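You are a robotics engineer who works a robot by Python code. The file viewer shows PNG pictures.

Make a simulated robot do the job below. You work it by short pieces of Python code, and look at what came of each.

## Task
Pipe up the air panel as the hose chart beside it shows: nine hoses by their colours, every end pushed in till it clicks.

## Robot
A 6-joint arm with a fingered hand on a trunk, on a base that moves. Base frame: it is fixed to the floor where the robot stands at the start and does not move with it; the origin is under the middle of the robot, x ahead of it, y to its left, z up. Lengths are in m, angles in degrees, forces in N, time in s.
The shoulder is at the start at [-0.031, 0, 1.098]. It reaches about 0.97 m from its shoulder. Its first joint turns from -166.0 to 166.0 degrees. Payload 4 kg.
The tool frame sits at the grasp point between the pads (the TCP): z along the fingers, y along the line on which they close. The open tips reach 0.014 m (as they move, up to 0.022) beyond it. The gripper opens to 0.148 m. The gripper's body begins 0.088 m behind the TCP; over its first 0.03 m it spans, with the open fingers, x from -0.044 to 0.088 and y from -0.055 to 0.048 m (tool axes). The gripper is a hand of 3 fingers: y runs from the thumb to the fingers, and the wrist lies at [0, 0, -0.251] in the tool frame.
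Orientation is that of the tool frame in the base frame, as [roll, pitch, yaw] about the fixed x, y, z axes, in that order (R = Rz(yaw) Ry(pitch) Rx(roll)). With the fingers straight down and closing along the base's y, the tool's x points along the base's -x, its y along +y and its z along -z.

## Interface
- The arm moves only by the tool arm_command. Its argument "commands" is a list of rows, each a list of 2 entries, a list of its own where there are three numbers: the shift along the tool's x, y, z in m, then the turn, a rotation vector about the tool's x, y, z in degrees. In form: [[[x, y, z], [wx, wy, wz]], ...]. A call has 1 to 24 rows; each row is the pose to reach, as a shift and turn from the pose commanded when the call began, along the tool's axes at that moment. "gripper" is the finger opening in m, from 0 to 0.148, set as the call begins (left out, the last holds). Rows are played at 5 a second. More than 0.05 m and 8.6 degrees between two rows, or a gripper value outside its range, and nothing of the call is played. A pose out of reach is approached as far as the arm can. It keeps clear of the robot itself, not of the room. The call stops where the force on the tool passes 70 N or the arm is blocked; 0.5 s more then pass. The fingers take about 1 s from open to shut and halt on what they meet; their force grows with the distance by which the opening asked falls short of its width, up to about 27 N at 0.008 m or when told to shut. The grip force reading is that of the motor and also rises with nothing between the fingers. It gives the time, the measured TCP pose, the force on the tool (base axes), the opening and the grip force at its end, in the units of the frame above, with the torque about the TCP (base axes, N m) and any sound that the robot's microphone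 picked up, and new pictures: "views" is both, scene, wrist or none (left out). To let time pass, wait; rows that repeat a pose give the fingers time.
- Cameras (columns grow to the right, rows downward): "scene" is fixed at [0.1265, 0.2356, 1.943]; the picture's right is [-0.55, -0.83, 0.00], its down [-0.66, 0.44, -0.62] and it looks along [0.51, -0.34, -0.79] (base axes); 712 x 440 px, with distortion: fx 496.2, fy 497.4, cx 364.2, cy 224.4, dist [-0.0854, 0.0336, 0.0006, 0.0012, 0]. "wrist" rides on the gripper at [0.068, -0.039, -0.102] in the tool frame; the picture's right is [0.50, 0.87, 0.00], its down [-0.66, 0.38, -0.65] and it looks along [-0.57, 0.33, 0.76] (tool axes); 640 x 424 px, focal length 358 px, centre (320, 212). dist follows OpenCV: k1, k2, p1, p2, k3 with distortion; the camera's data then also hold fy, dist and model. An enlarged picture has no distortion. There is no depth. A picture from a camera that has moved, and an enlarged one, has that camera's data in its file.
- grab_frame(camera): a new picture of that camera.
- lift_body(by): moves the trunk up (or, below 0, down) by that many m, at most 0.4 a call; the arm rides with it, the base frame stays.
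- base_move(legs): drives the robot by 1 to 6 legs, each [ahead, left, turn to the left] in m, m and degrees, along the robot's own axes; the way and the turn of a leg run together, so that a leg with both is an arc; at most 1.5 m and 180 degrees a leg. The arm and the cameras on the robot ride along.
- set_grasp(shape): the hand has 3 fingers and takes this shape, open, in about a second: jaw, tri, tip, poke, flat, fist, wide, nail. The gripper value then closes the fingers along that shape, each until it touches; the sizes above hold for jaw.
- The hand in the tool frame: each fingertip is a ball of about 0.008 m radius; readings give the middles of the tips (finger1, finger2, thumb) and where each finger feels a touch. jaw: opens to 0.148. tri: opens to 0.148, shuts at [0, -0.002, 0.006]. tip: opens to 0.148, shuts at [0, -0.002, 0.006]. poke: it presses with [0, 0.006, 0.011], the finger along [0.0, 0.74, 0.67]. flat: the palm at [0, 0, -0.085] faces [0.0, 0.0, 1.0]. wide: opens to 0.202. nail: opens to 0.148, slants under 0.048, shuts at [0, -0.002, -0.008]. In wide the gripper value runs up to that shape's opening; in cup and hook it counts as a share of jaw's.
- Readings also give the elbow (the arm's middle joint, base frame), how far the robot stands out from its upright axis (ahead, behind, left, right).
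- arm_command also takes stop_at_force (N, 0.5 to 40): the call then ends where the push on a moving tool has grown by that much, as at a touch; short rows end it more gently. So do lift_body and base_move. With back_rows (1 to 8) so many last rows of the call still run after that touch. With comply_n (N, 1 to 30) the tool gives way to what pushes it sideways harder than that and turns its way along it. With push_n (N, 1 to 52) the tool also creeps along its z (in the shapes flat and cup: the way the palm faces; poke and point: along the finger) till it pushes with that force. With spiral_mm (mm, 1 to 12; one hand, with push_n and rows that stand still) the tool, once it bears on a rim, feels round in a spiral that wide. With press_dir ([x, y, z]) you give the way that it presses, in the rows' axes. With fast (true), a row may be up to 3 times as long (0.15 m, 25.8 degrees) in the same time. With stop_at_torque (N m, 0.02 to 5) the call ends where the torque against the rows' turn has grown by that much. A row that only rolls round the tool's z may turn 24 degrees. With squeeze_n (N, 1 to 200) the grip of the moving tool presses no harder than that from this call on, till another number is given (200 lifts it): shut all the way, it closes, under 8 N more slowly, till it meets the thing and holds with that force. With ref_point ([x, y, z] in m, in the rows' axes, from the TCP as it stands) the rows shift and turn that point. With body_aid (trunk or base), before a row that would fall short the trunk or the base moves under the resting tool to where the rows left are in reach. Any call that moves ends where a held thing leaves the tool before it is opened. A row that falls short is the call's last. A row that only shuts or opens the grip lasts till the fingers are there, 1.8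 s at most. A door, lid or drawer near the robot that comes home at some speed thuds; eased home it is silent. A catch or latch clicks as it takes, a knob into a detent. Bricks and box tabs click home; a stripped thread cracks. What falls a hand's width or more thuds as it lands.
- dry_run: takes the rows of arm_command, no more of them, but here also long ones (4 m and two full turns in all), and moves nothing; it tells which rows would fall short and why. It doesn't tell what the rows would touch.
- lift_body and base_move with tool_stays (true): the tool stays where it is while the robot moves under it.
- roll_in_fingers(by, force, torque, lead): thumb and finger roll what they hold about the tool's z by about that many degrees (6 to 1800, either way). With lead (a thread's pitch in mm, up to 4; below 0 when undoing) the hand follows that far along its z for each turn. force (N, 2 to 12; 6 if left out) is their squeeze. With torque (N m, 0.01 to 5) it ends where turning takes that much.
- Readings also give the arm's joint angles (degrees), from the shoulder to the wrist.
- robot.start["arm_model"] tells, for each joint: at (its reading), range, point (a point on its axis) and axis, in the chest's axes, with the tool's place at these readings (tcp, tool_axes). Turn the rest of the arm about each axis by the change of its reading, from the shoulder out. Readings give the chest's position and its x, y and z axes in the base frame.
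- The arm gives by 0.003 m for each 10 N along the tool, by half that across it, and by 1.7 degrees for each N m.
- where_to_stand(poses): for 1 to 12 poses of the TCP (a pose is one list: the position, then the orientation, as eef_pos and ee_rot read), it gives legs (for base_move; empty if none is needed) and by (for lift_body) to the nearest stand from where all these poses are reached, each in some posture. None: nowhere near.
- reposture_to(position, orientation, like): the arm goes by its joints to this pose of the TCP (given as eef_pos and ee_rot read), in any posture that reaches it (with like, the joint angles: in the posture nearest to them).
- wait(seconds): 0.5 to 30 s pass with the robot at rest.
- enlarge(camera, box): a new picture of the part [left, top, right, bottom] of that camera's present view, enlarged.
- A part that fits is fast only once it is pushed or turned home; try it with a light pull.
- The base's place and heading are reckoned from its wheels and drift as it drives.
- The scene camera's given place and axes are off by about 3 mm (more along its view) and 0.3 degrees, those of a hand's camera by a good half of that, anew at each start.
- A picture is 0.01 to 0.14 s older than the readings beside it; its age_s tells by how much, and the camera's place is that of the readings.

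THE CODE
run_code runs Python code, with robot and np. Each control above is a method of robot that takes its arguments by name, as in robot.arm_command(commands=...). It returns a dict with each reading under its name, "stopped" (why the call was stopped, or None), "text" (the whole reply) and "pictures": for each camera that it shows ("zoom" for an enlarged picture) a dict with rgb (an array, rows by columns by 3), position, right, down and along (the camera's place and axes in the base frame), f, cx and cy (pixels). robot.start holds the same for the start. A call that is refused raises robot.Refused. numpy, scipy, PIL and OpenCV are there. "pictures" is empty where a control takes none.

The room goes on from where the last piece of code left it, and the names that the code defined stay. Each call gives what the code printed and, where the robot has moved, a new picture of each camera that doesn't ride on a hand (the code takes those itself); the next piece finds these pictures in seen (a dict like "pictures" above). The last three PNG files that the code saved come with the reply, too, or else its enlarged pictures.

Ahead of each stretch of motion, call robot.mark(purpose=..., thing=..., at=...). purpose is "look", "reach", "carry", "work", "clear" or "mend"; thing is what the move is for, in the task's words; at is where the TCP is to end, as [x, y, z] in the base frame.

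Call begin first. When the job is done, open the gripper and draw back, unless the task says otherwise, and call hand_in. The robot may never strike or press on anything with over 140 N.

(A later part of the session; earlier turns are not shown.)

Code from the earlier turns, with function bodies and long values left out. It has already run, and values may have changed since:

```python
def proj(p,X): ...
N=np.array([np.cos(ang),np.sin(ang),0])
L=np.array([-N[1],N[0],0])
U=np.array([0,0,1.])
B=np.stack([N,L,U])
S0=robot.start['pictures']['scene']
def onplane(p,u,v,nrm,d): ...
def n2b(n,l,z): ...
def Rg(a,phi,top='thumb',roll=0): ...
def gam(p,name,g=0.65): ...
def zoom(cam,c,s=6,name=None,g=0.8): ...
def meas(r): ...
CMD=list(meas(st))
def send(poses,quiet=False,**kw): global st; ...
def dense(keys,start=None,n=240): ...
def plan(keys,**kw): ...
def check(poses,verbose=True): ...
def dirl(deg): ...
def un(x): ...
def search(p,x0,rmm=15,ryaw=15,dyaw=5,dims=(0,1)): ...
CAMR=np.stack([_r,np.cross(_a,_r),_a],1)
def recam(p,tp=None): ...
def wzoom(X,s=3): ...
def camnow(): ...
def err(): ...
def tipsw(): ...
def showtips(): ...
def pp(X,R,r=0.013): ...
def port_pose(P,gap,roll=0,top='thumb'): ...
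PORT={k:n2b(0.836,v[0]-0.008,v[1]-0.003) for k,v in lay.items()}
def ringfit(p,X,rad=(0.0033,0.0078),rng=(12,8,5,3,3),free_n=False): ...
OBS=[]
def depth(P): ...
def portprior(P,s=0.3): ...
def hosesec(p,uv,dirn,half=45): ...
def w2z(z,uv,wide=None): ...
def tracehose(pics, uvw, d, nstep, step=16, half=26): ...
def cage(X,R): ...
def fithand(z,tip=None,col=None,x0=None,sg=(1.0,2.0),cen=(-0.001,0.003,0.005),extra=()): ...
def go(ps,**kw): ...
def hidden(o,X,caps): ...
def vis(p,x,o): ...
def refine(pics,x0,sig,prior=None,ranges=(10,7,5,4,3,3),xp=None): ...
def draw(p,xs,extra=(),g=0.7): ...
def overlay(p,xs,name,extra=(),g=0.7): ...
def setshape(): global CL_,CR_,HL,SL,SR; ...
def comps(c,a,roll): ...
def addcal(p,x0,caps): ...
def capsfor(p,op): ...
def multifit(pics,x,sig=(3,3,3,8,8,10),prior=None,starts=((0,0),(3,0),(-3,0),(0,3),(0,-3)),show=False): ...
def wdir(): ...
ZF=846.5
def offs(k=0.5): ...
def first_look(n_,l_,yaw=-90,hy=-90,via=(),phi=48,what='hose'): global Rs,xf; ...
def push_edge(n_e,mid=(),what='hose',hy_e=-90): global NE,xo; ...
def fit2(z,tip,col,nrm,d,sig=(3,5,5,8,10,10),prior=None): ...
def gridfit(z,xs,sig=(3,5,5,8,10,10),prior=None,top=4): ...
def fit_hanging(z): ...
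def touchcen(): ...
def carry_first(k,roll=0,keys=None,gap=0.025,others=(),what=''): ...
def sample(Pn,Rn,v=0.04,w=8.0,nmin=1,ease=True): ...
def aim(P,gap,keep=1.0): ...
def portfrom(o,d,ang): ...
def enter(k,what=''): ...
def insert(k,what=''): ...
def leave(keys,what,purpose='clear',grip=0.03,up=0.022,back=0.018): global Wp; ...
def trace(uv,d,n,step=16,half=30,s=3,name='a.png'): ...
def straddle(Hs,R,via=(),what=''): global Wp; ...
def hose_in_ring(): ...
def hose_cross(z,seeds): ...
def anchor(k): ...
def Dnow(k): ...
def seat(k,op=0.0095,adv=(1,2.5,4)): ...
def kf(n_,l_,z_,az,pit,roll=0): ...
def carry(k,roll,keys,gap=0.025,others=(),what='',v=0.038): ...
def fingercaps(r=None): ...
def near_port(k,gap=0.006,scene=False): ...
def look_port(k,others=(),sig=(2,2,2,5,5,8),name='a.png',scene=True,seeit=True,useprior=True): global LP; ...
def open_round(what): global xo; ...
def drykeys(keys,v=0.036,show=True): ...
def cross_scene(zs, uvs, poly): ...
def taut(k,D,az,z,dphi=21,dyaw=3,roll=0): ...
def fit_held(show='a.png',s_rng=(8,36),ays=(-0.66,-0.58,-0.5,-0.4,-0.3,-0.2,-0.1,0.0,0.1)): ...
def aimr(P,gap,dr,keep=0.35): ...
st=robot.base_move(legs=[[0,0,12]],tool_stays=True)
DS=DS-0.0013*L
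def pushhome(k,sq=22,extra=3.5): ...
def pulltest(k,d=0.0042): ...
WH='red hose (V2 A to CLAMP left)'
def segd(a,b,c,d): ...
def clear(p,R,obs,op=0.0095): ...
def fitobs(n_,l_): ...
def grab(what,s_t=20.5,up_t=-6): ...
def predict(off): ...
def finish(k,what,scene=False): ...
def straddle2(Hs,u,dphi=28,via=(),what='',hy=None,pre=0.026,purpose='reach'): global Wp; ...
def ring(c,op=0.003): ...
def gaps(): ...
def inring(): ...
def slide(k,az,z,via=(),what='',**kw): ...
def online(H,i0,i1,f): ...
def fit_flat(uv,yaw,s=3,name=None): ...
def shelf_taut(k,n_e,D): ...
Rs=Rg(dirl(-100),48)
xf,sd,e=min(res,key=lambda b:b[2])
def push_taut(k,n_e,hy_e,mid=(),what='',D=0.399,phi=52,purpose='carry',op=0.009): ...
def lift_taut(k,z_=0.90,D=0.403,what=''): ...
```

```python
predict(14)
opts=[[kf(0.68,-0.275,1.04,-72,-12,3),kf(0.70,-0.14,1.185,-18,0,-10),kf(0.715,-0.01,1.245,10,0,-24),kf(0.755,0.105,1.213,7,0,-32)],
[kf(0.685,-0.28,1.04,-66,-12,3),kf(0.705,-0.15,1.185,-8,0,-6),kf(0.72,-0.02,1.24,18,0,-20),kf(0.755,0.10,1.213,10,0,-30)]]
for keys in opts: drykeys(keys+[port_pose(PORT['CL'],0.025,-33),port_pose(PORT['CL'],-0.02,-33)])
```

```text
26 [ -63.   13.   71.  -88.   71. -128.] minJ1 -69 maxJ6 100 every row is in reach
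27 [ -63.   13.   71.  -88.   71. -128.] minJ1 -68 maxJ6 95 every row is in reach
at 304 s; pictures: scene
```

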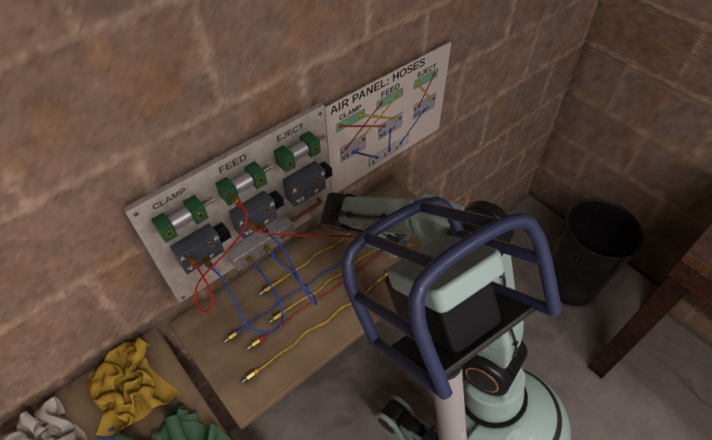

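```python
carry('CL',-33,opts[0],others=[],what=WH,v=0.041)
zs=zoom('scene',proj(S0,n2b(0.74,0.05,1.14)),3.5);gam(zs,'b.png',0.7)
```

```text
rows 24 qend [ -68.   10.   77.  -89.   76. -125.] margin [95. 59. 30. 74. 15. 44.] min|J6| 65 max step [5. 7. 6. 5. 5. 8.] err 0.0 body max n 0.769 min z 0.946
t 309.1 tcp nlz [0.7684 0.1326 1.1883] F nlz [-0.4 -0.  -0.7] M [-0.05, -0.01, 0.02] w 0.0067 gf 10.3 q [ -68.   10.   76.  -89.   76. -126.]
    fingertips: [[0.0099, 0.0048, 0.0054], [-0.0084, 0.0019, 0.0053], [0.0006, -0.0056, 0.0022]]
    touch: [[0.0052, 0.003, 0.0064], [-0.0041, 0.0027, 0.0051], [-0.0002, -0.0015, 0.0065]]
    joints allow a turn about the tool's z of: [290.0, -40.0]
meas-cmd mm [2.4 0.9 0.2] deg [-0.33  0.    0.29]
CL [ 838.3  131.2 1183. ] r 8.49 sd 0.04 48
port [ 837.9  131.1 1183.3] tip-port [-21.2   4.3   1.3] yaw,pitch [5.9 2.6] sd [1.1 0.2 0.8 0.4 0.6 1.6] e 0.047
front [-0.6 -4.8 33.8] tip [-0.1 -9.4 47.6] axis [ 0.028 -0.316  0.948] off 18.5
at 309 s; pictures: scene, w.png, a.png, b.png
```

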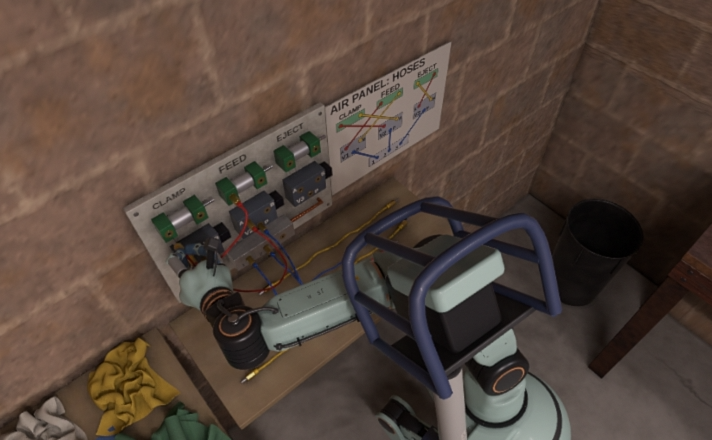

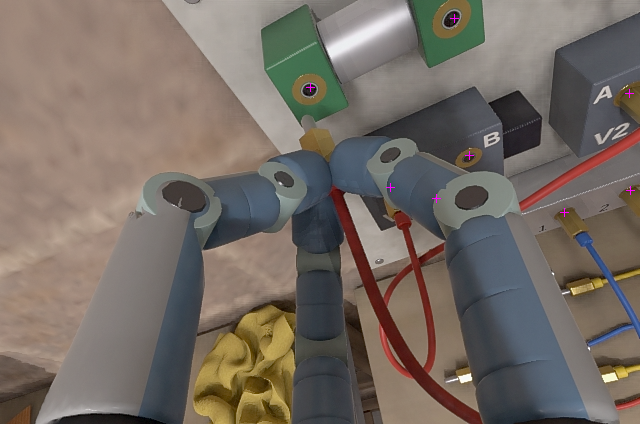

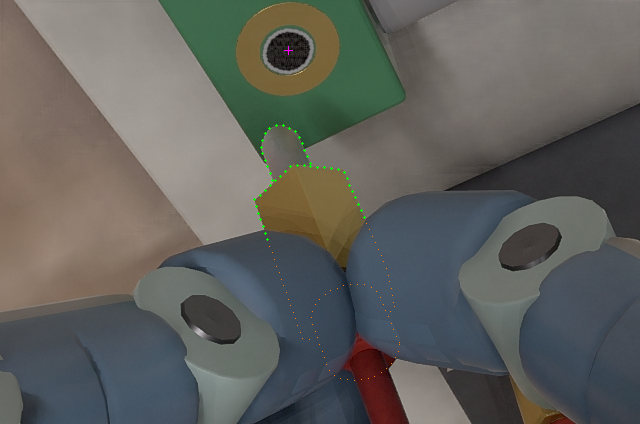

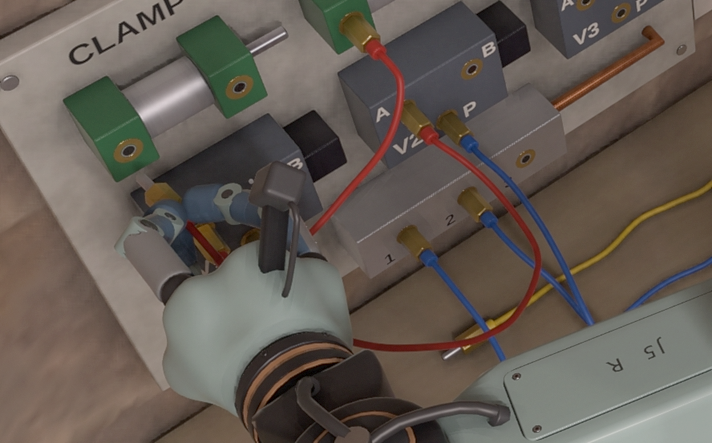

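```python
ok=finish('CL',WH,scene=True)
```

```text
port [ 837.9  131.1 1183.3] tip-port [-22.2   4.1   2. ] yaw,pitch [6.  2.5] sd [0.4 0.1 0.3 0.4 0.6 1.5] e 0.027
front [-0.  -5.1 32.7] tip [ 0.3 -9.7 46.5] axis [ 0.026 -0.316  0.948] off 18.5
meas-cmd mm [ 3.4  0.9 -0.2] deg [ 0.01  0.17 -0.1 ] w 0.0067 gf 10.1 F [-0.1, 0.1, -0.5]
CL [ 837.9  130.6 1184. ] r 8.44 sd 0.05 42
port [ 838.1  130.7 1183.9] tip-port [-4.2  0.7 -0.5] yaw,pitch [-0.4 -0.4] sd [0.5 0.1 0.4 0.4 0.6 1.5] e 0.027
front [ 0.3 -5.3 31.9] tip [ 0.6 -9.9 45.8] axis [ 0.024 -0.312  0.95 ] off 18.3
entered: tip [ 3.  -0.8 -1.5] F [-2.4 -0.4  0.2] None
t 314.2 tcp nlz [0.8067 0.1344 1.1889] F nlz [-22.5   1.    0.6] M [-0.05, 0.18, 0.04] w 0.0064 gf 22.4 q [ -64.   18.   62.  -85.   78. -132.]
    fingertips: [[0.0086, 0.0042, 0.0057], [-0.0098, 0.0026, 0.0059], [0.0001, -0.0055, 0.0011]]
    touch: [[0.0046, 0.0043, 0.0064], [-0.0054, 0.004, 0.01], [0.0025, -0.0028, 0.009]]
    joints allow a turn about the tool's z of: [300.0, -40.0]
    heard: snap
tip [15.2  1.7  0.1]
pull: F [-1.   1.5  2.4] tip [14.3 -0.1 -1.2] None
True ['1P', 'M1', '2P', 'M2', 'FL', '1A', '2A', 'CL']
at 315 s; pictures: scene, b.png, a.png
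```

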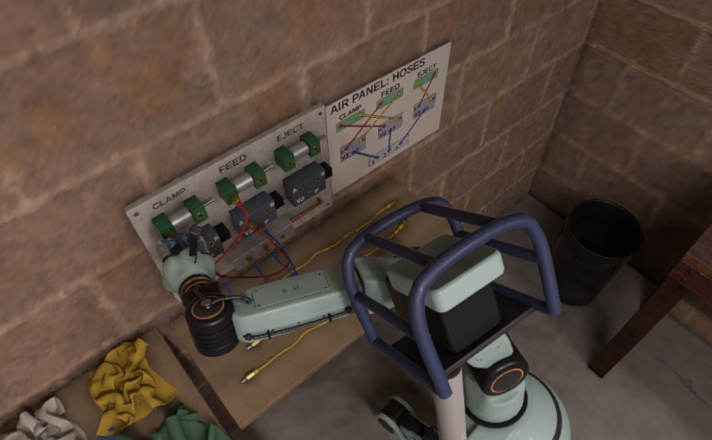

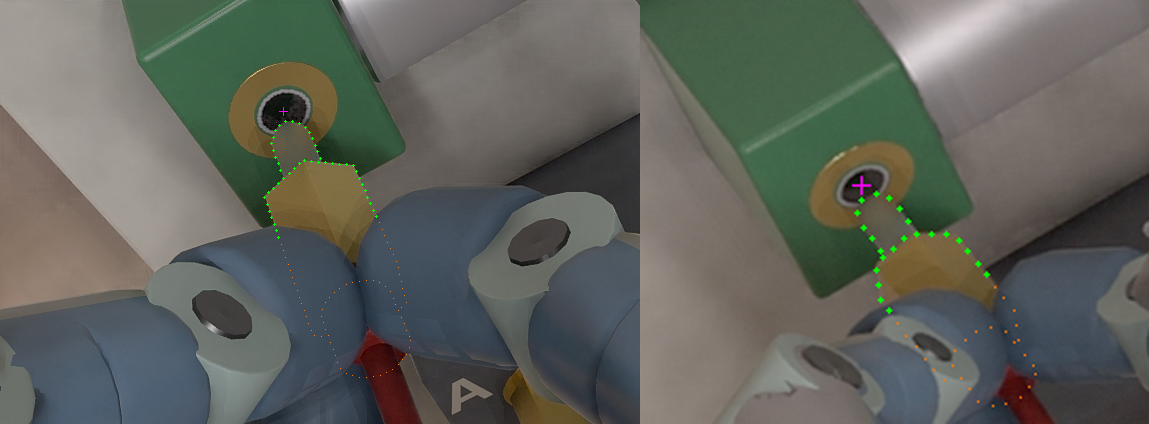

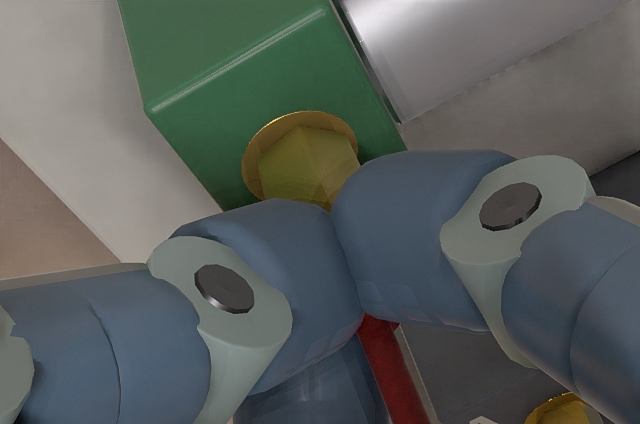

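```python
OFFN=0.0
_enter=enter
def enter(k,what=''):
    global OFFN
    ok=_enter(k,what);OFFN=float((meas(st)[0]-CMD[0])@N);return ok
def pulltest(k,d=0.0040):
    P=PORT[k];t,R=meas(st);pb=CMD[0]-N*((CMD[0]-t)@N);d=d+0.7*np.clip(OFFN,-0.002,0.004)
    robot.mark(purpose='work',thing='light pull to check the end',at=t.tolist())
    r=send([(pb+0.001*N,CMD[1]),(pb-d*N,CMD[1]),(pb-d*N,CMD[1])],quiet=True);F=B@np.array(r.get('mean force',r['ft_force']))
    if F[0]<2:
        r=send([(CMD[0]-(4-F[0])/2400*N,CMD[1])]*2,quiet=True);F=B@np.array(r.get('mean force',r['ft_force']))
    print('pull: F',np.round(F,1),'tip',depth(P),r.get('heard'))
    z=wzoom(P-0.012*N,3.0);gam(z,'a.png',0.65)
r=send([(CMD[0]-0.0021*N,CMD[1])]*2);print(depth(PORT['CL']))
z=wzoom(PORT['CL']-0.012*N,3.0);gam(z,'a.png',0.65)
k1=(CMD[0]-0.02*N+0.022*wdir(),CMD[1])
keys=[(n2b(0.745,0.09,1.235),Rg(dirl(6),18,'thumb',-22)),(n2b(0.715,-0.10,1.225),Rg(dirl(-8),22,'thumb',-8)),(n2b(0.72,-0.29,1.09),Rg(dirl(-48),42))]
drykeys([k1]+keys)
```

```text
t 315.5 tcp nlz [0.8055 0.1324 1.1873] F nlz [3.5 2.3 2. ] M [-0.01, 0.02, 0.06] w 0.0061 gf 21.5 q [ -64.   17.   64.  -85.   78. -131.]
    fingertips: [[0.0086, 0.0025, 0.0057], [-0.0099, 0.0009, 0.0048], [0.0003, -0.0053, 0.0033]]
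    touch: [[0.0053, 0.004, 0.0124], [-0.0059, 0.002, 0.0101], [0.0007, -0.0035, 0.0087]]
    joints allow a turn about the tool's z of: [300.0, -40.0]
[14.  -0.4 -1.2]
17 [-28. -22. 105. -55.  80. -92.] minJ1 -71 maxJ6 84 would fall short: row 5, 6, 7, 8, 9, 10, 11, 12, 13 (row 5: the arm would meet the robot's body; short by 0.013 m and 1.0 degrees; another posture of
at 316 s; pictures: scene, a.png
```

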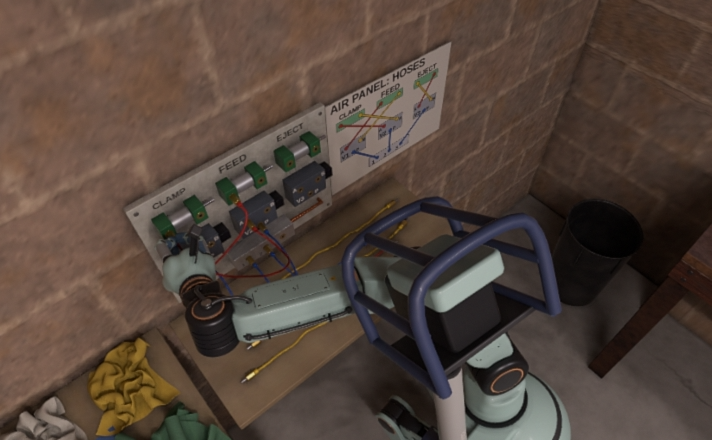

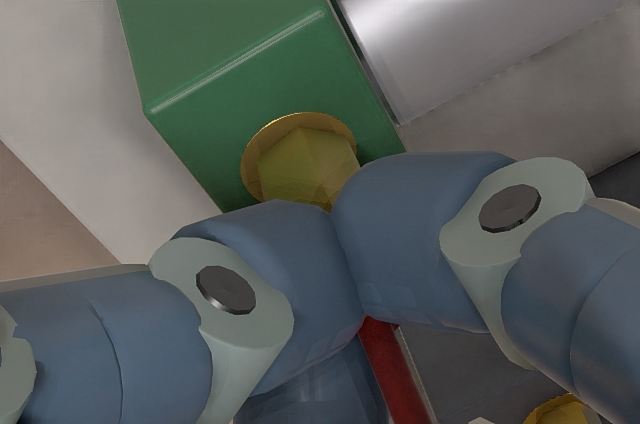

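```python
for keys in [[(n2b(0.765,0.085,1.228),Rg(dirl(12),12,'thumb',-20)),(n2b(0.745,-0.10,1.225),Rg(dirl(0),18,'thumb',-5)),(n2b(0.69,-0.27,1.08),Rg(dirl(-42),38))],
             [(n2b(0.77,0.085,1.226),Rg(dirl(16),10,'thumb',-15)),(n2b(0.75,-0.11,1.22),Rg(dirl(6),15,'thumb',0)),(n2b(0.69,-0.28,1.08),Rg(dirl(-38),36))]]:
    if drykeys([k1]+keys): break
r=leave(keys,WH,up=0.022,back=0.02)
zs=zoom('scene',proj(S0,n2b(0.74,0.03,1.08)),3.2);gam(zs,'b.png',0.7)
```

```text
18 [-39. -27. 114. -61.  82. -86.] minJ1 -69 maxJ6 82 every row is in reach
rows 19 qend [-39. -27. 114. -61.  82. -86.] margin [95. 54. 33. 74. 33. 40.] min|J6| 62 max step [ 3.  8. 11.  3.  8.  7.] err 0.0 body max n 0.732 min z 1.096
t 320.8 tcp nlz [ 0.6925 -0.2688  1.0785] F nlz [-0.1 -0.7 -0.3] M [0.02, 0.03, -0.01] w 0.0304 gf 0.0 q [-38. -26. 114. -61.  81. -85.]
    fingertips: [[0.0197, 0.0121, 0.0063], [-0.0202, 0.0119, 0.0066], [0.0005, -0.0227, 0.006]]
    joints allow a turn about the tool's z of: [250.0, -80.0]
meas-cmd mm [ 2.5  1.2 -1.5] deg [0.07 0.07 0.16]
at 321 s; pictures: scene, w.png, b.png
```

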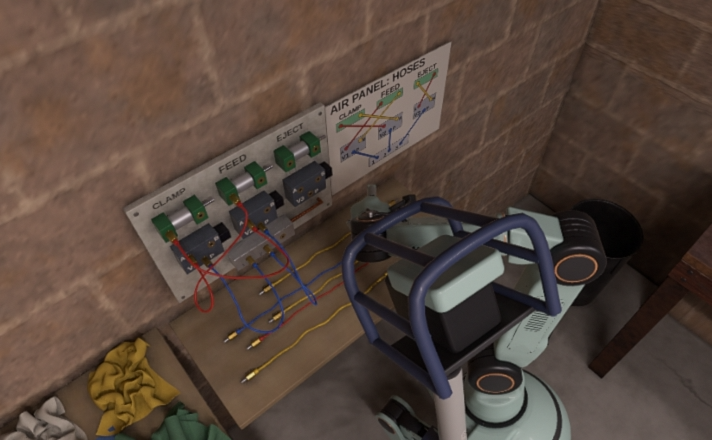

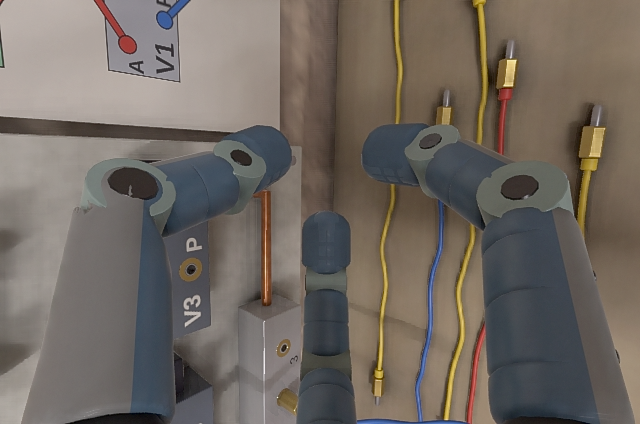

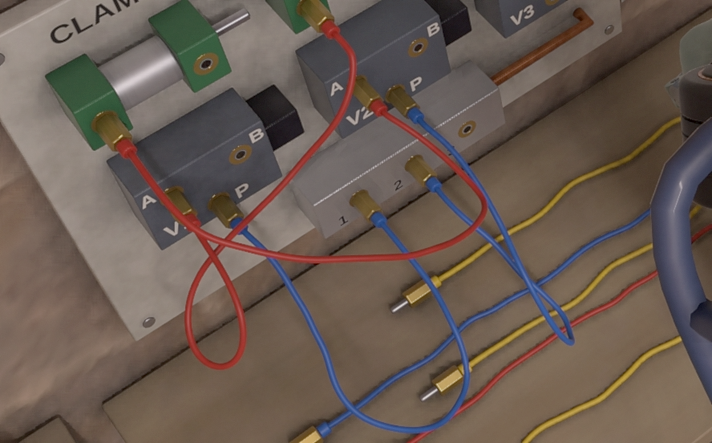

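```python
WH='yellow hose (V1 B to FEED right)'
first_look(646.7,-307.2,hy=-80,via=[(n2b(0.66,-0.255,0.97),Rg(dirl(-64),45))],what=WH)
cam=camnow()
```

```text
rows 7 qend [-33.  -6. 121. -44.  81. -43.] margin [125.  58.  26. 103.  29.  87.] min|J6| 81 max step [2. 4. 1. 3. 2. 9.] err 0.0 body max n 0.68 min z 0.919
t 322.7 tcp nlz [ 0.6438 -0.2487  0.8844] F nlz [ 0.   0.3 -0.3] M [-0.04, 0.0, 0.0] w 0.0145 gf 1.5 q [-33.  -6. 121. -44.  81. -43.]
    fingertips: [[0.0119, 0.0071, 0.005], [-0.0112, 0.0056, 0.0052], [-0.0008, -0.0134, 0.0056]]
    joints allow a turn about the tool's z of: [210.0, -120.0]
meas-cmd mm [ 0.4 -0.5 -1.2] deg [-0.   -0.    0.16]
11.0 [ 642.1 -304.5  846.5  -91.5   -0.    33.1] 0.059
at 323 s; pictures: scene, w.png, a.png
```

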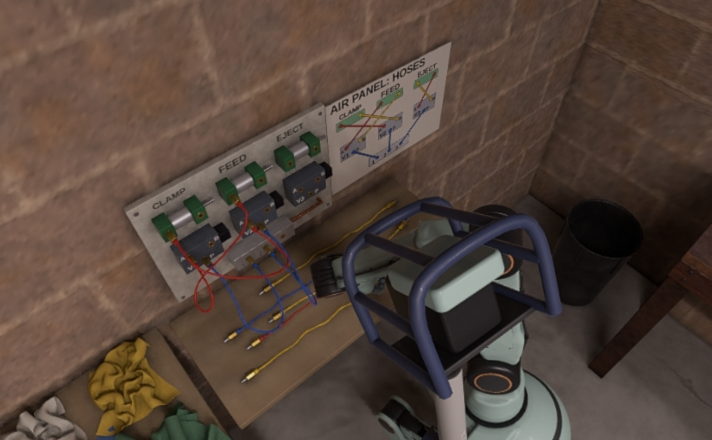

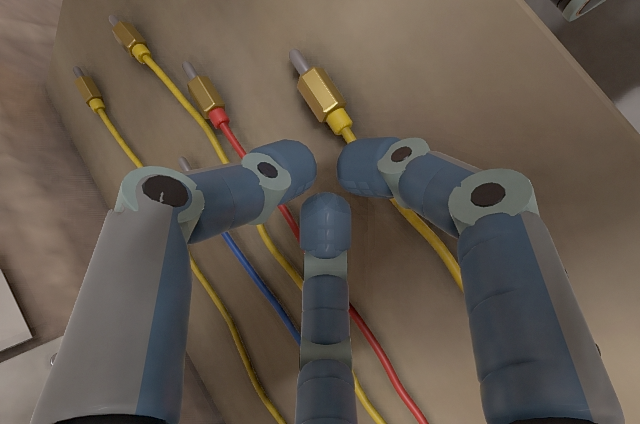

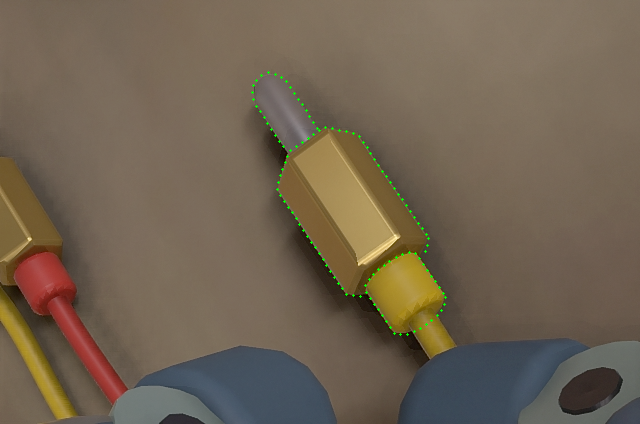

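```python
z2=push_edge(0.648,mid=[(0.644,-0.40,-88)],what=WH)
if z2 is not None and not st['stopped']: open_round(WH)
```

```text
rows 23 qend [  46.    2.  111.    8.   54. -134.] margin [118.  74.  18. 113.  34.  38.] min|J6| 45 max step [ 5.  3.  3. 12.  3. 13.] err 0.0 body max n 0.703 min z 0.892
t 327.8 tcp nlz [ 0.65   -0.5638  0.8309] F nlz [0.2 0.1 0. ] M [0.01, -0.01, -0.02] w 0.0103 gf 0.1 q [  46.    3.  110.    8.   54. -134.]
    fingertips: [[0.0113, 0.0091, 0.0069], [-0.0101, 0.008, 0.006], [-0.0005, -0.0132, 0.0062]]
    joints allow a turn about the tool's z of: [300.0, -30.0]
tips nlz mm [[638.7, -555.3, 823.2], [660.1, -556.4, 824.2], [650.5, -577.5, 825.9]]
meas-cmd mm [ 2.2 -1.1 -0.8] deg [-0.   -0.1  -0.14]
t 328.5 tcp nlz [ 0.6475 -0.5656  0.8265] F nlz [0.4 0.2 0.1] M [-0.01, 0.0, -0.01] w 0.0216 gf 0.0 q [  48.    4.  109.   10.   56. -137.]
    fingertips: [[0.0158, 0.01, 0.0063], [-0.0156, 0.0095, 0.0066], [-0.0001, -0.0181, 0.0063]]
    joints allow a turn about the tool's z of: [310.0, -30.0]
meas-cmd mm [ 0.5 -1.2 -1.7] deg [-0.2  -0.    0.16]
grid 1.9 [ 650.7 -578.5  800.6  -90.9  -45.3   39.5] [0.4 0.2 0.7 0.6 0.7 2.8] 0.061
tips (s,side,up) mm [[29.3, -19.4, -2.3], [29.2, 12.0, -2.6], [10.6, -3.0, 18.2]]
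s20 (n,x,z) [650.9  30.  -25.2]
at 329 s; pictures: scene, b.png, a.png
```

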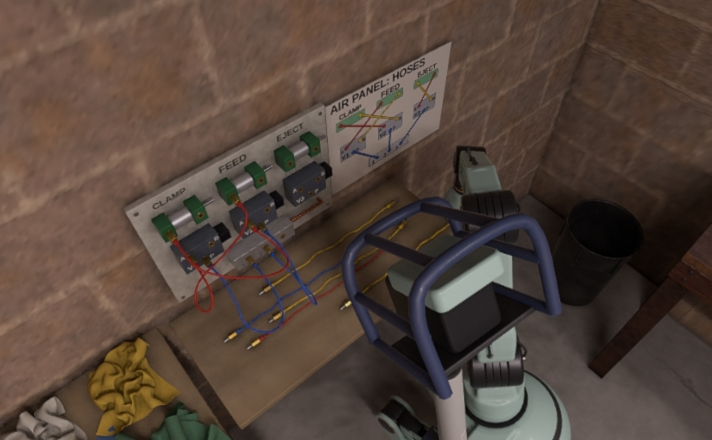

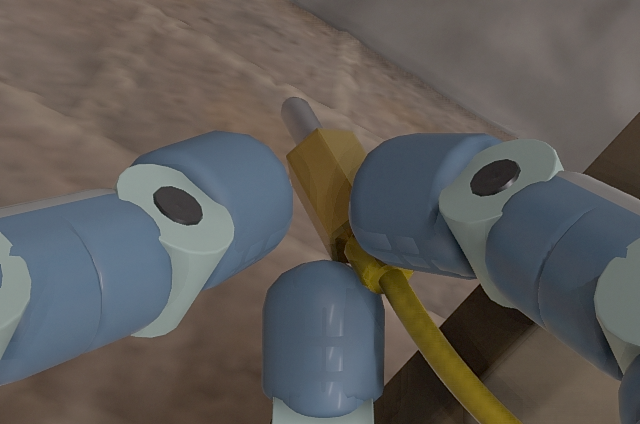

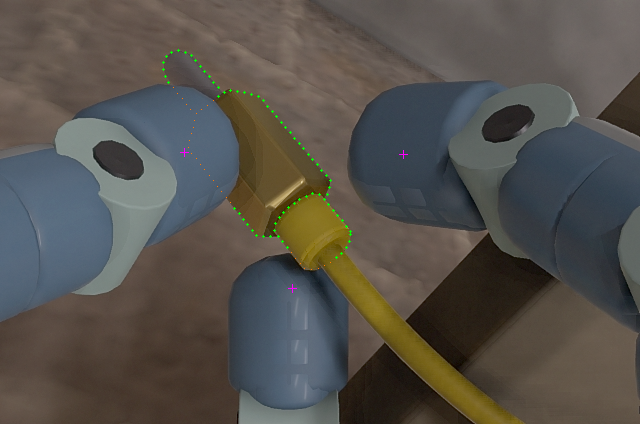

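```python
x=grab(WH)
if x is not None:
    predict(16)
    keys=[kf(0.69,-0.53,1.07,-80,-40,0),kf(0.71,-0.40,1.20,-52,-22,0),kf(0.715,-0.17,1.205,-10,-6,-8),kf(0.724,-0.02,1.178,8,0,-20),kf(0.757,0.052,1.148,4,0,-27)]
    drykeys(keys+[port_pose(PORT['1B'],0.017,-28),port_pose(PORT['1B'],-0.02,-28)])
```

```text
shift nlz [ 3.6 -3.7 -8.7]
t 330.5 tcp nlz [ 0.6522 -0.5684  0.8182] F nlz [-0.7 -0.3 -0.6] M [-0.04, -0.04, 0.02] w 0.0113 gf 10.3 q [  47.    6.  109.   10.   55. -137.]
    mean force: [0.24, -0.09, 0.04]
    fingertips: [[0.0119, 0.0059, 0.0048], [-0.0111, 0.0059, 0.0059], [0.0003, -0.0115, 0.0046]]
    touch: [[0.0063, 0.0043, 0.0042], [-0.006, 0.0046, 0.004], [-0.0007, -0.0061, 0.006]]
    joints allow a turn about the tool's z of: [310.0, -30.0]
t 332.0 tcp nlz [ 0.677  -0.5691  0.8874] F nlz [ 0.3  0.9 -0.9] M [0.01, -0.04, -0.01] w 0.0115 gf 10.4 q [  43.    1.  102.    2.   60. -127.]
    fingertips: [[0.0111, 0.0066, 0.0044], [-0.0111, 0.0059, 0.0059], [0.0009, -0.0113, 0.0042]]
    touch: [[0.0078, 0.0046, 0.004], [-0.0073, 0.0044, 0.0043], [-0.0013, -0.0057, 0.0063]]
    joints allow a turn about the tool's z of: [300.0, -40.0]
centre [-0.0006  0.002   0.005 ]
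grid 1.98 [ 679.9 -576.4  868.4  -87.5  -53.9   38.5] [0.4 0.2 0.8 0.7 0.5 4.4] 0.094
front [-3.  -3.9 20. ] tip [ -3.4 -10.3  33. ] axis [-0.028 -0.44   0.897] off 26.2
29 [ -56.    8.   93.  -94.   70. -104.] minJ1 -66 maxJ6 79 every row is in reach
at 332 s; pictures: scene, a.png
```

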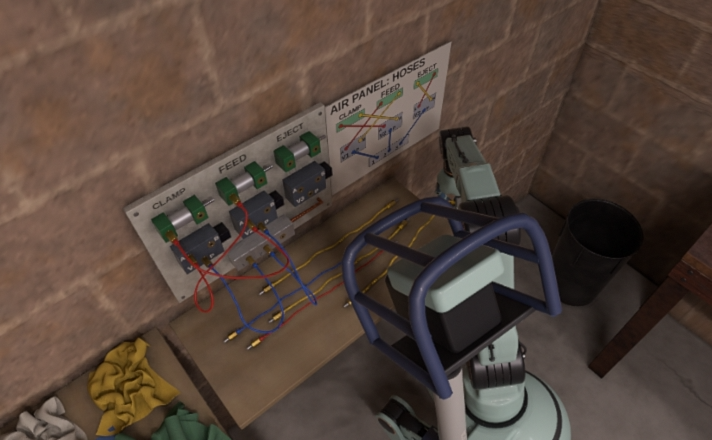

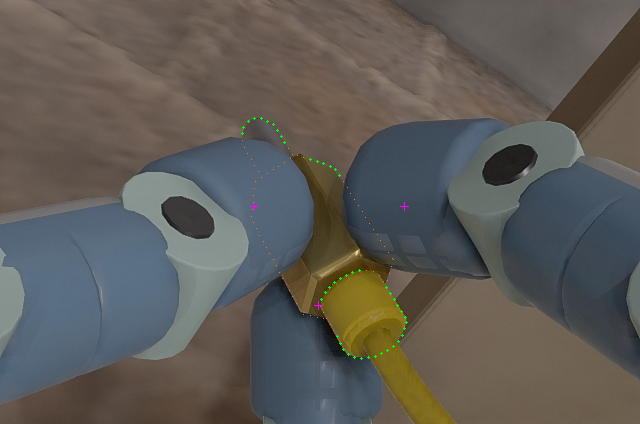

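```python
ps=plan(keys,v=0.041);check(ps)
robot.mark(purpose='carry',thing=WH,at=port_pose(PORT['1B'],-0.014,-28)[0].tolist())
r=go(ps,views='wrist');print(err())
Wp=recam(r['pictures']['wrist']);overlay(Wp,[],'w.png',list(PORT.values()),0.7)
look_port('1B',sig=(4,4,4,10,10,10),scene=False)
zs=zoom('scene',proj(S0,n2b(0.71,-0.03,1.02)),3.0);gam(zs,'b.png',0.7)
```

```text
rows 23 qend [ -65.   -2.   98.  -92.   74. -109.] margin [98. 53. 37. 72. 36. 45.] min|J6| 60 max step [10.  7.  5.  6.  3.  4.] err 0.0 body max n 0.734 min z 0.985
t 337.1 tcp nlz [0.7574 0.0523 1.1442] F nlz [ 0.5 -0.3 -0.8] M [0.03, -0.01, 0.04] w 0.0116 gf 10.1 q [ -64.   -1.   98.  -92.   74. -108.]
    fingertips: [[0.0114, 0.0079, 0.0055], [-0.0108, 0.0069, 0.0057], [-0.0006, -0.0111, 0.0054]]
    touch: [[0.0066, 0.0039, 0.0043], [-0.006, 0.0044, 0.0048], [0.0, -0.0063, 0.0064]]
    joints allow a turn about the tool's z of: [280.0, -60.0]
meas-cmd mm [ 0.4  0.3 -3.8] deg [-0.04  0.21  0.08]
1B [ 838.2   64.2 1085.6] r 9.44 sd 0.44 19
port fit refused
port [ 838.2   62.3 1088.9] tip-port [-45.9  -7.4  52.1] yaw,pitch [4.  2.3] sd [0.5 0.2 0.4 0.2 0.4 2.7] e 0.077
front [-2.1 -2.5 20.5] tip [-2.  -7.  34.4] axis [ 0.004 -0.311  0.95 ] off 18.1
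at 337 s; pictures: scene, w.png, a.png, b.png
```

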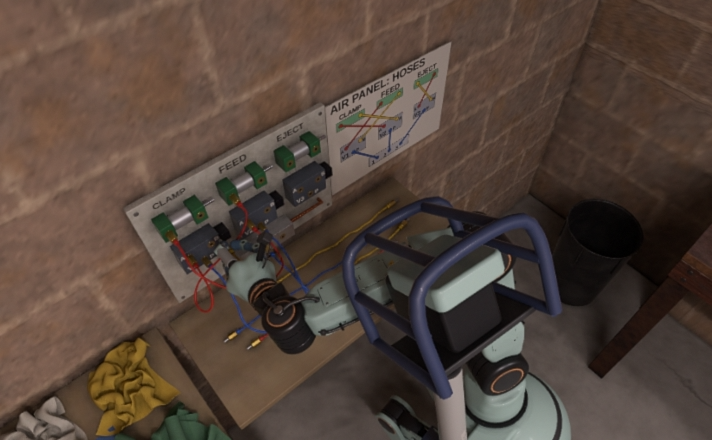

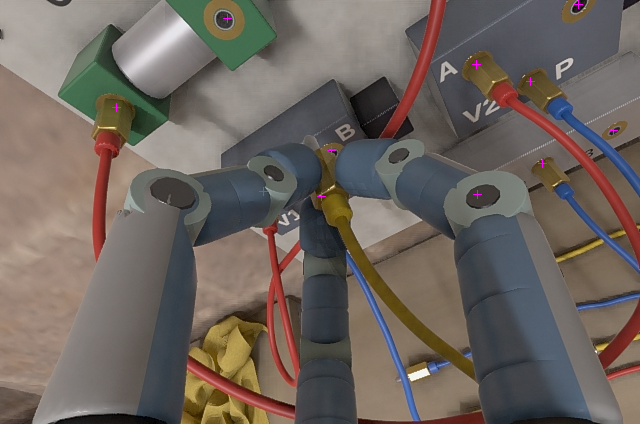

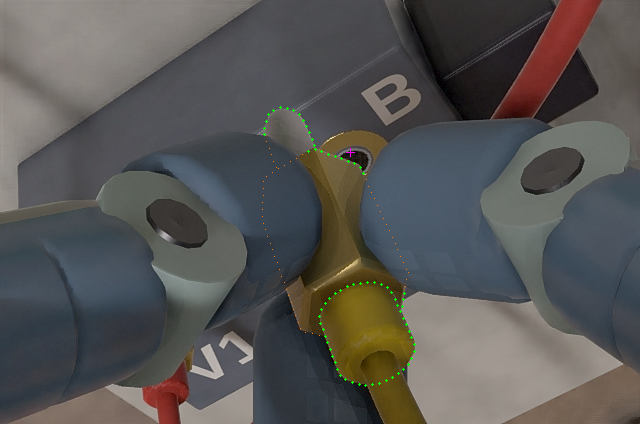

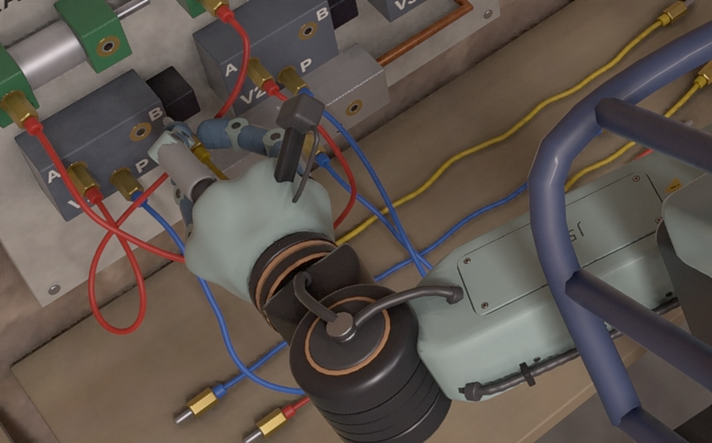

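```python
H=trace((430,45),(-0.35,1),5,step=18,half=36,name='b.png')
pre=port_pose(PORT['1B'],0.016,-28);print(np.round(B@pre[0]*1000))
ps=plan([(pre[0]+0.036*U-0.004*N-0.002*L,pre[1]),pre],v=0.016);check(ps)
r=go(ps,views='wrist');print(err())
Wp=recam(r['pictures']['wrist']);overlay(Wp,[],'w.png',list(PORT.values()),0.7)
look_port('1B',sig=(4,4,4,10,10,10),scene=False)
```

```text
[429.  45.] [ 768.6    1.1 1164.7]
[424.  62.] [ 768.4    4.3 1160.6]
[417.  79.] [ 768.7    7.8 1156.2]
[410.  95.] [ 769.7   11.9 1151.2]
[402. 111.] [ 770.9   16.5 1146. ]
[ 787.   62. 1094.]
rows 7 qend [ -61.    5.   95.  -91.   73. -105.] margin [100.  83.  49.  72.  40.  61.] min|J6| 73 max step [1. 2. 3. 1. 1. 2.] err 0.0 body max n 0.719 min z 1.072
t 338.8 tcp nlz [0.7894 0.0621 1.0902] F nlz [ 0.1  0.2 -0.3] M [0.0, 0.01, 0.02] w 0.0116 gf 10.6 q [ -60.    6.   95.  -90.   73. -105.]
    fingertips: [[0.0111, 0.006, 0.0055], [-0.0108, 0.0069, 0.0057], [-0.0006, -0.0111, 0.0054]]
    touch: [[0.0069, 0.0043, 0.0042], [-0.0057, 0.004, 0.005], [-0.0005, -0.0058, 0.0066]]
    joints allow a turn about the tool's z of: [270.0, -60.0]
meas-cmd mm [ 2.1 -0.2 -3.3] deg [-0.08  0.31 -0.15]
1B [ 838.2   63.4 1085.5] r 8.56 sd 0.05 48
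port [ 837.6   63.2 1086. ] tip-port [-13.3  -1.4  -0.8] yaw,pitch [-0.5 -1.3] sd [0.5 0.1 0.5 0.2 0.4 2.7] e 0.079
front [-2.  -2.3 20.6] tip [-2.  -6.6 34.5] axis [ 0.001 -0.294  0.956] off 17.1
at 339 s; pictures: scene, b.png, w.png, a.png
```

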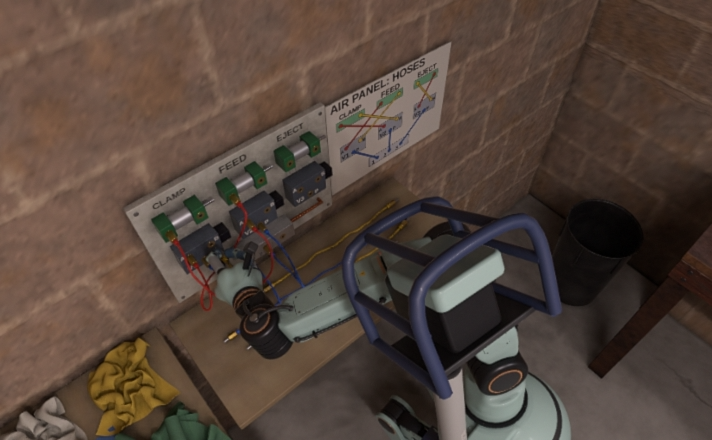

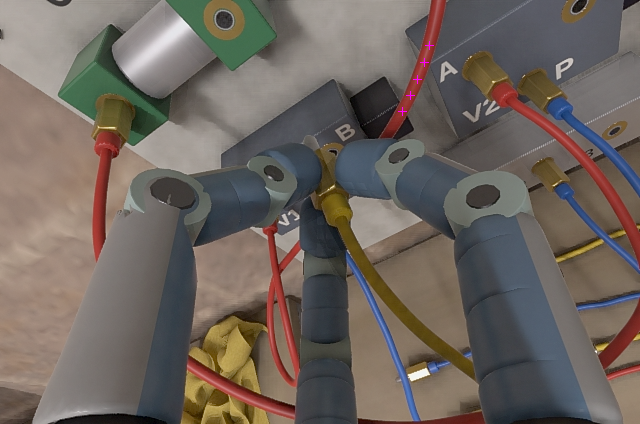

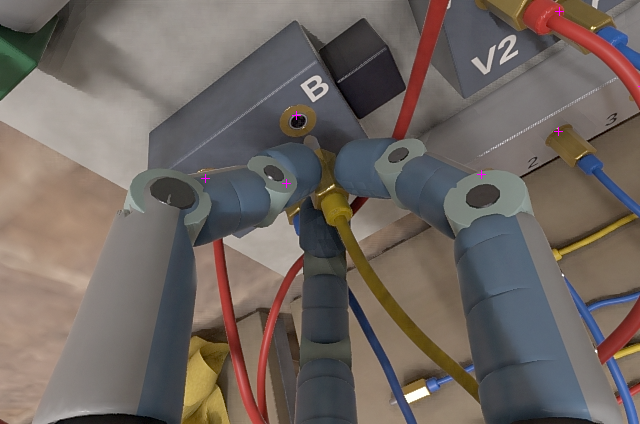

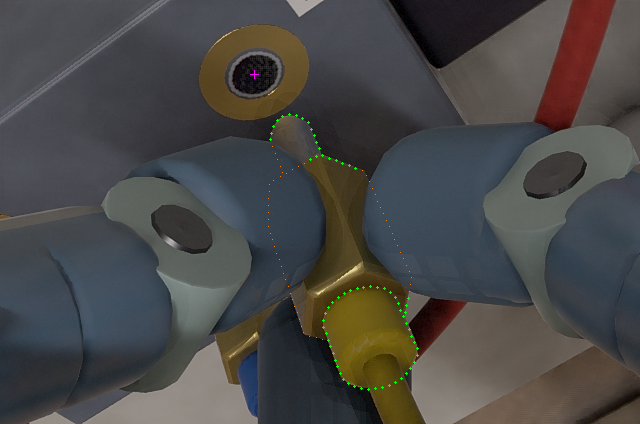

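```python
ok=finish('1B',WH)
zs=zoom('scene',proj(S0,n2b(0.69,-0.08,0.96)),3.0);gam(zs,'w.png',0.7)
```

```text
port [ 837.6   63.2 1086. ] tip-port [-13.3  -1.4  -0.8] yaw,pitch [-0.4 -1.3] sd [0.5 0.1 0.4 0.2 0.4 2.9] e 0.077
front [-2.  -2.4 20.5] tip [-2.  -6.6 34.5] axis [-0.    -0.294  0.956] off 17.1
meas-cmd mm [ 2.9 -0.8 -1.7] deg [ 0.02  0.22 -0.03] w 0.0116 gf 9.9 F [-1.3, -1.1, 1.0]
1B [ 837.6   63.  1088.9] r 8.4 sd 0.25 39
port fit refused
port [ 837.6   63.2 1086. ] tip-port [-3.7 -0.7 -0.6] yaw,pitch [ 0.1 -0.1] sd [0.5 0.1 0.4 0.2 0.4 2.7] e 0.069
front [-2.  -2.3 20.6] tip [-2.  -6.6 34.6] axis [-0.001 -0.291  0.957] off 16.9
entered: tip [ 2.8 -0.6 -0.4] F [-1.  -0.5  1.4] None
t 343.4 tcp nlz [0.8201 0.065  1.0919] F nlz [-19.3  -2.7   0. ] M [0.01, 0.08, -0.09] w 0.0127 gf 22.8 q [ -56.    8.   92.  -92.   69. -106.]
    fingertips: [[0.0112, 0.0065, 0.0035], [-0.0104, 0.0065, 0.0051], [0.0002, -0.0088, 0.0032]]
    touch: [[0.0075, 0.0037, 0.0036], [-0.0062, 0.0049, 0.004], [-0.0006, -0.0048, 0.0049]]
    joints allow a turn about the tool's z of: [270.0, -60.0]
    heard: snap
tip [17.6  1.8  1.6]
pull: F [ 4.2 -0.   2.3] tip [17.   0.9 -0.3] None
True ['1P', 'M1', '2P', 'M2', 'FL', '1A', '2A', 'CL', '1B']
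at 345 s; pictures: scene, b.png, a.png, w.png
```

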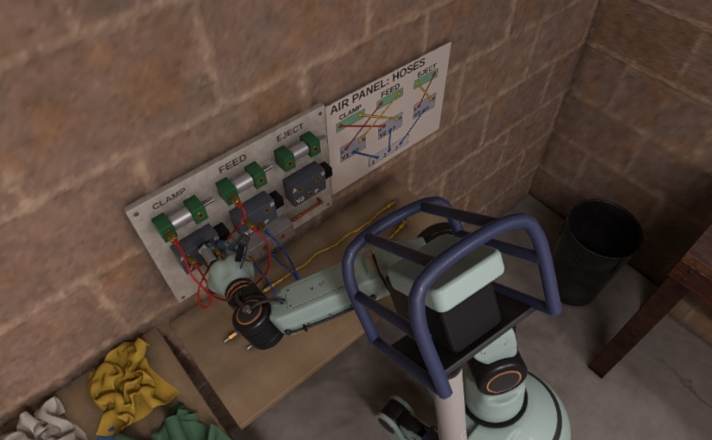

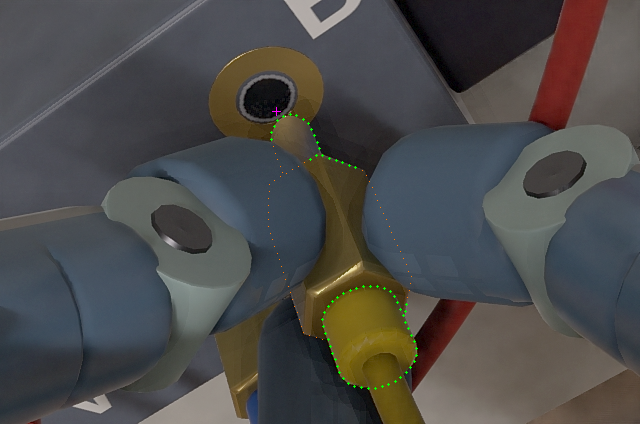

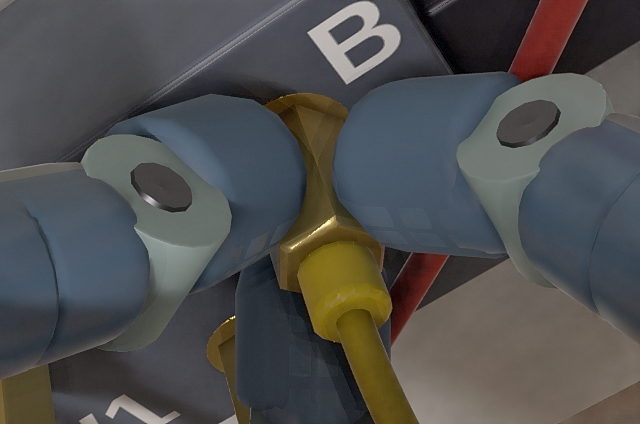

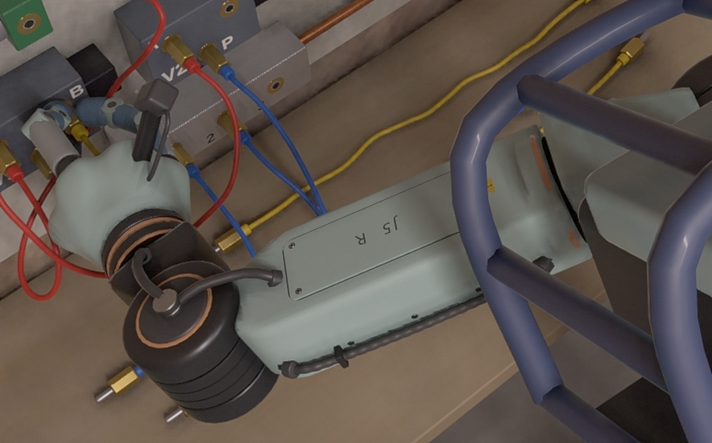

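```python
def seeports(names,s=5):
    out={}
    for k in names:
        z=wzoom(PORT[k],s);C,r0,sd,n=ringfit(z,PORT[k]);o=np.array(z['position']);d=(C-o)/np.linalg.norm(C-o)
        out[k]=(o,d,r0/np.linalg.norm(C-o),z);print(k,np.round(B@C*1000,1),'r',round(r0*1000,2),'sd',round(sd,2),n)
        if (sd<0.2 and n>20) or (sd<0.36 and n>=33 and abs(r0-0.00847)<0.00014): OBS.append(dict(k=k,tcp=z['tcp'],given=z['given'],dc=CAMR.T@z['tcp'][1].T@d,ang=out[k][2]))
    return out
PORT['1B']=n2b(0.8377,0.063,1.0885)
keys=[(n2b(0.757,0.052,1.155),Rg(dirl(6),16,'thumb',-24)),(n2b(0.722,-0.04,1.175),Rg(dirl(0),20,'thumb',-14)),(n2b(0.68,-0.17,1.09),Rg(dirl(-48),42)),(n2b(0.655,-0.185,0.99),Rg(dirl(-88),60))]
r=leave(keys,WH,up=0.026,back=0.016)
zs=zoom('scene',proj(S0,n2b(0.69,-0.06,0.97)),3.2);gam(zs,'b.png',0.7)
```

```text
rows 21 qend [-35.  -6.  98. -31.  97. -49.] margin [98. 66. 42. 71. 15. 63.] min|J6| 70 max step [3. 7. 6. 5. 4. 5.] err 0.0 body max n 0.744 min z 1.042
t 350.3 tcp nlz [ 0.656  -0.1859  0.9859] F nlz [ 0.6 -0.1 -0.6] M [-0.02, 0.03, 0.02] w 0.0291 gf 0.0 q [-35.  -6.  98. -31.  96. -50.]
    fingertips: [[0.0195, 0.012, 0.0058], [-0.0191, 0.012, 0.0064], [-0.0003, -0.0235, 0.0067]]
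    joints allow a turn about the tool's z of: [220.0, -120.0]
meas-cmd mm [ 1.  -0.9 -4.1] deg [-0.01  0.4   0.06]
at 350 s; pictures: scene, w.png, b.png
```

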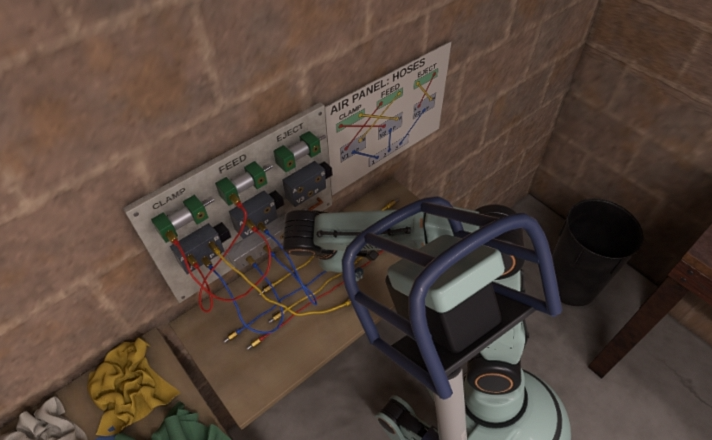

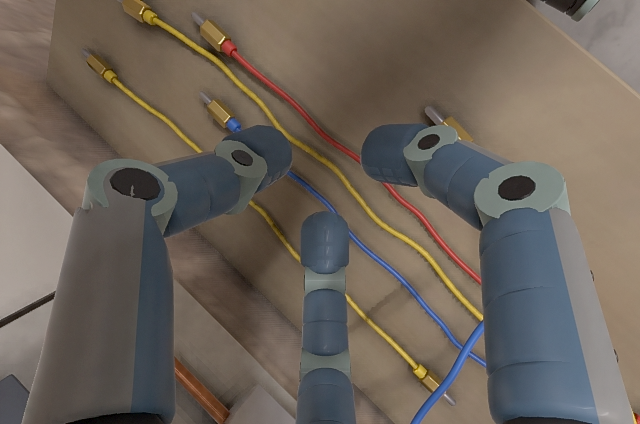

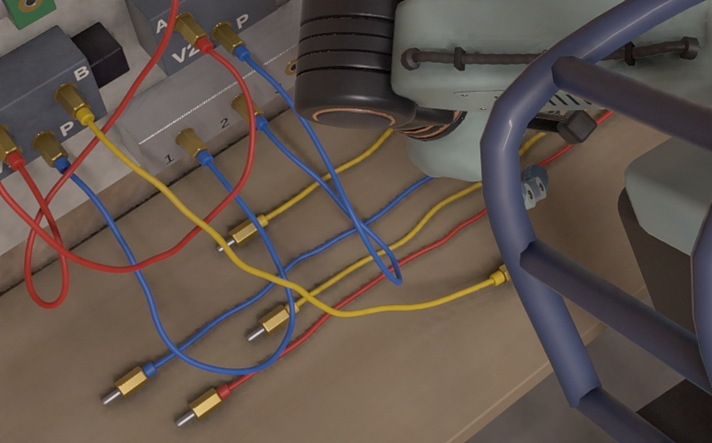

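```python
cam=camnow();A_=onplane(cam,428,110,U,0.8455);print('stem tip',np.round(B@A_*1000,1), 'hex front',np.round(B@onplane(cam,445,122,U,0.8465)*1000,1))
zs2=dict(zs);zs2['position']=np.array(zs['position'])+DS
for uv in [(490,283),(440,303),(390,311)]: print(uv,np.round(B@onplane(zs2,*uv,U,0.848)*1000,1))
z=recam(zoom('wrist',(445,122),5));gam(z,'a.png',0.7)
```

```text
stem tip [ 642.2 -183.8  845.5] hex front [ 640.7 -170.3  846.5]
(490, 283) [ 645.  -141.9  848. ]
(440, 303) [ 656.9 -100.9  848. ]
(390, 311) [677.  -66.8 848. ]
at 350 s; pictures: a.png
```

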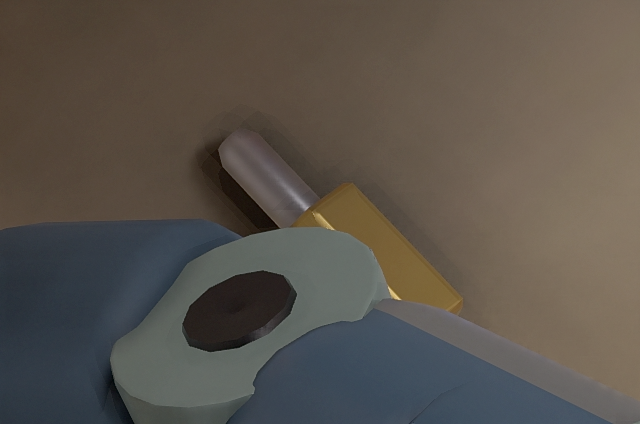

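```python
def second_look(n_,l_,yaw,hy,via=(),what='',phi=52):
    global xf,Rs,Wp
    c=n2b(n_/1000,l_/1000,ZF/1000);a=dirl(yaw);Rs=Rg(dirl(hy),phi)
    pg,_=pp(c-0.043*a+0.004*U,Rs);look=(pg-0.022*Rs[:,2]+0.012*U,Rs)
    ps=plan(list(via)+[look],v=0.034);check(ps)
    robot.mark(purpose='reach',thing=what,at=pg.tolist())
    r=go(ps,gripper=0.012,views='wrist')
    if r is None: return
    print(err());Wp=recam(r['pictures']['wrist']);gam(Wp,'w.png',0.7)
    z1=wzoom(c-0.010*a,3);sc,x=search(z1,[n_,l_,ZF,yaw,0,30],10,16,3)
    res=[refine([z1],[*x[:2],ZF+0.5,x[3],pt,ro],[5,5,1.5,10,6,10]) for ro in(0,15,30,45) for pt in(0,-8)];xf,sd,e=min(res,key=lambda b:b[2]);print(round(sc,1),np.round(xf,1),round(e,3))
    overlay(z1,[xf],'a.png',tipsw())
second_look(641,-170.5,-90,-92,what=WH+': its other end')
zs=zoom('scene',proj(S0,n2b(0.69,-0.06,0.97)),3.2);gam(zs,'b.png',0.7)
```

```text
rows 6 qend [-43.   9. 100. -32.  94. -31.] margin [121.  78.  47. 132.  19. 122.] min|J6| 94 max step [2. 4. 1. 0. 1. 5.] err 0.0 body max n 0.705 min z 0.928
t 352.0 tcp nlz [ 0.6428 -0.1154  0.8863] F nlz [-0.5  0.2 -0.2] M [0.01, 0.0, 0.0] w 0.0108 gf 0.1 q [-43.   9. 100. -32.  93. -31.]
    fingertips: [[0.013, 0.007, 0.0066], [-0.012, 0.0067, 0.0058], [0.0007, -0.0139, 0.0061]]
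    joints allow a turn about the tool's z of: [200.0, -140.0]
meas-cmd mm [ 1.4 -0.1 -2.3] deg [0.11 0.3  0.06]
6.2 [ 643.  -171.8  846.   -93.4   -9.7   51.3] 0.031
at 352 s; pictures: scene, w.png, a.png, b.png
```

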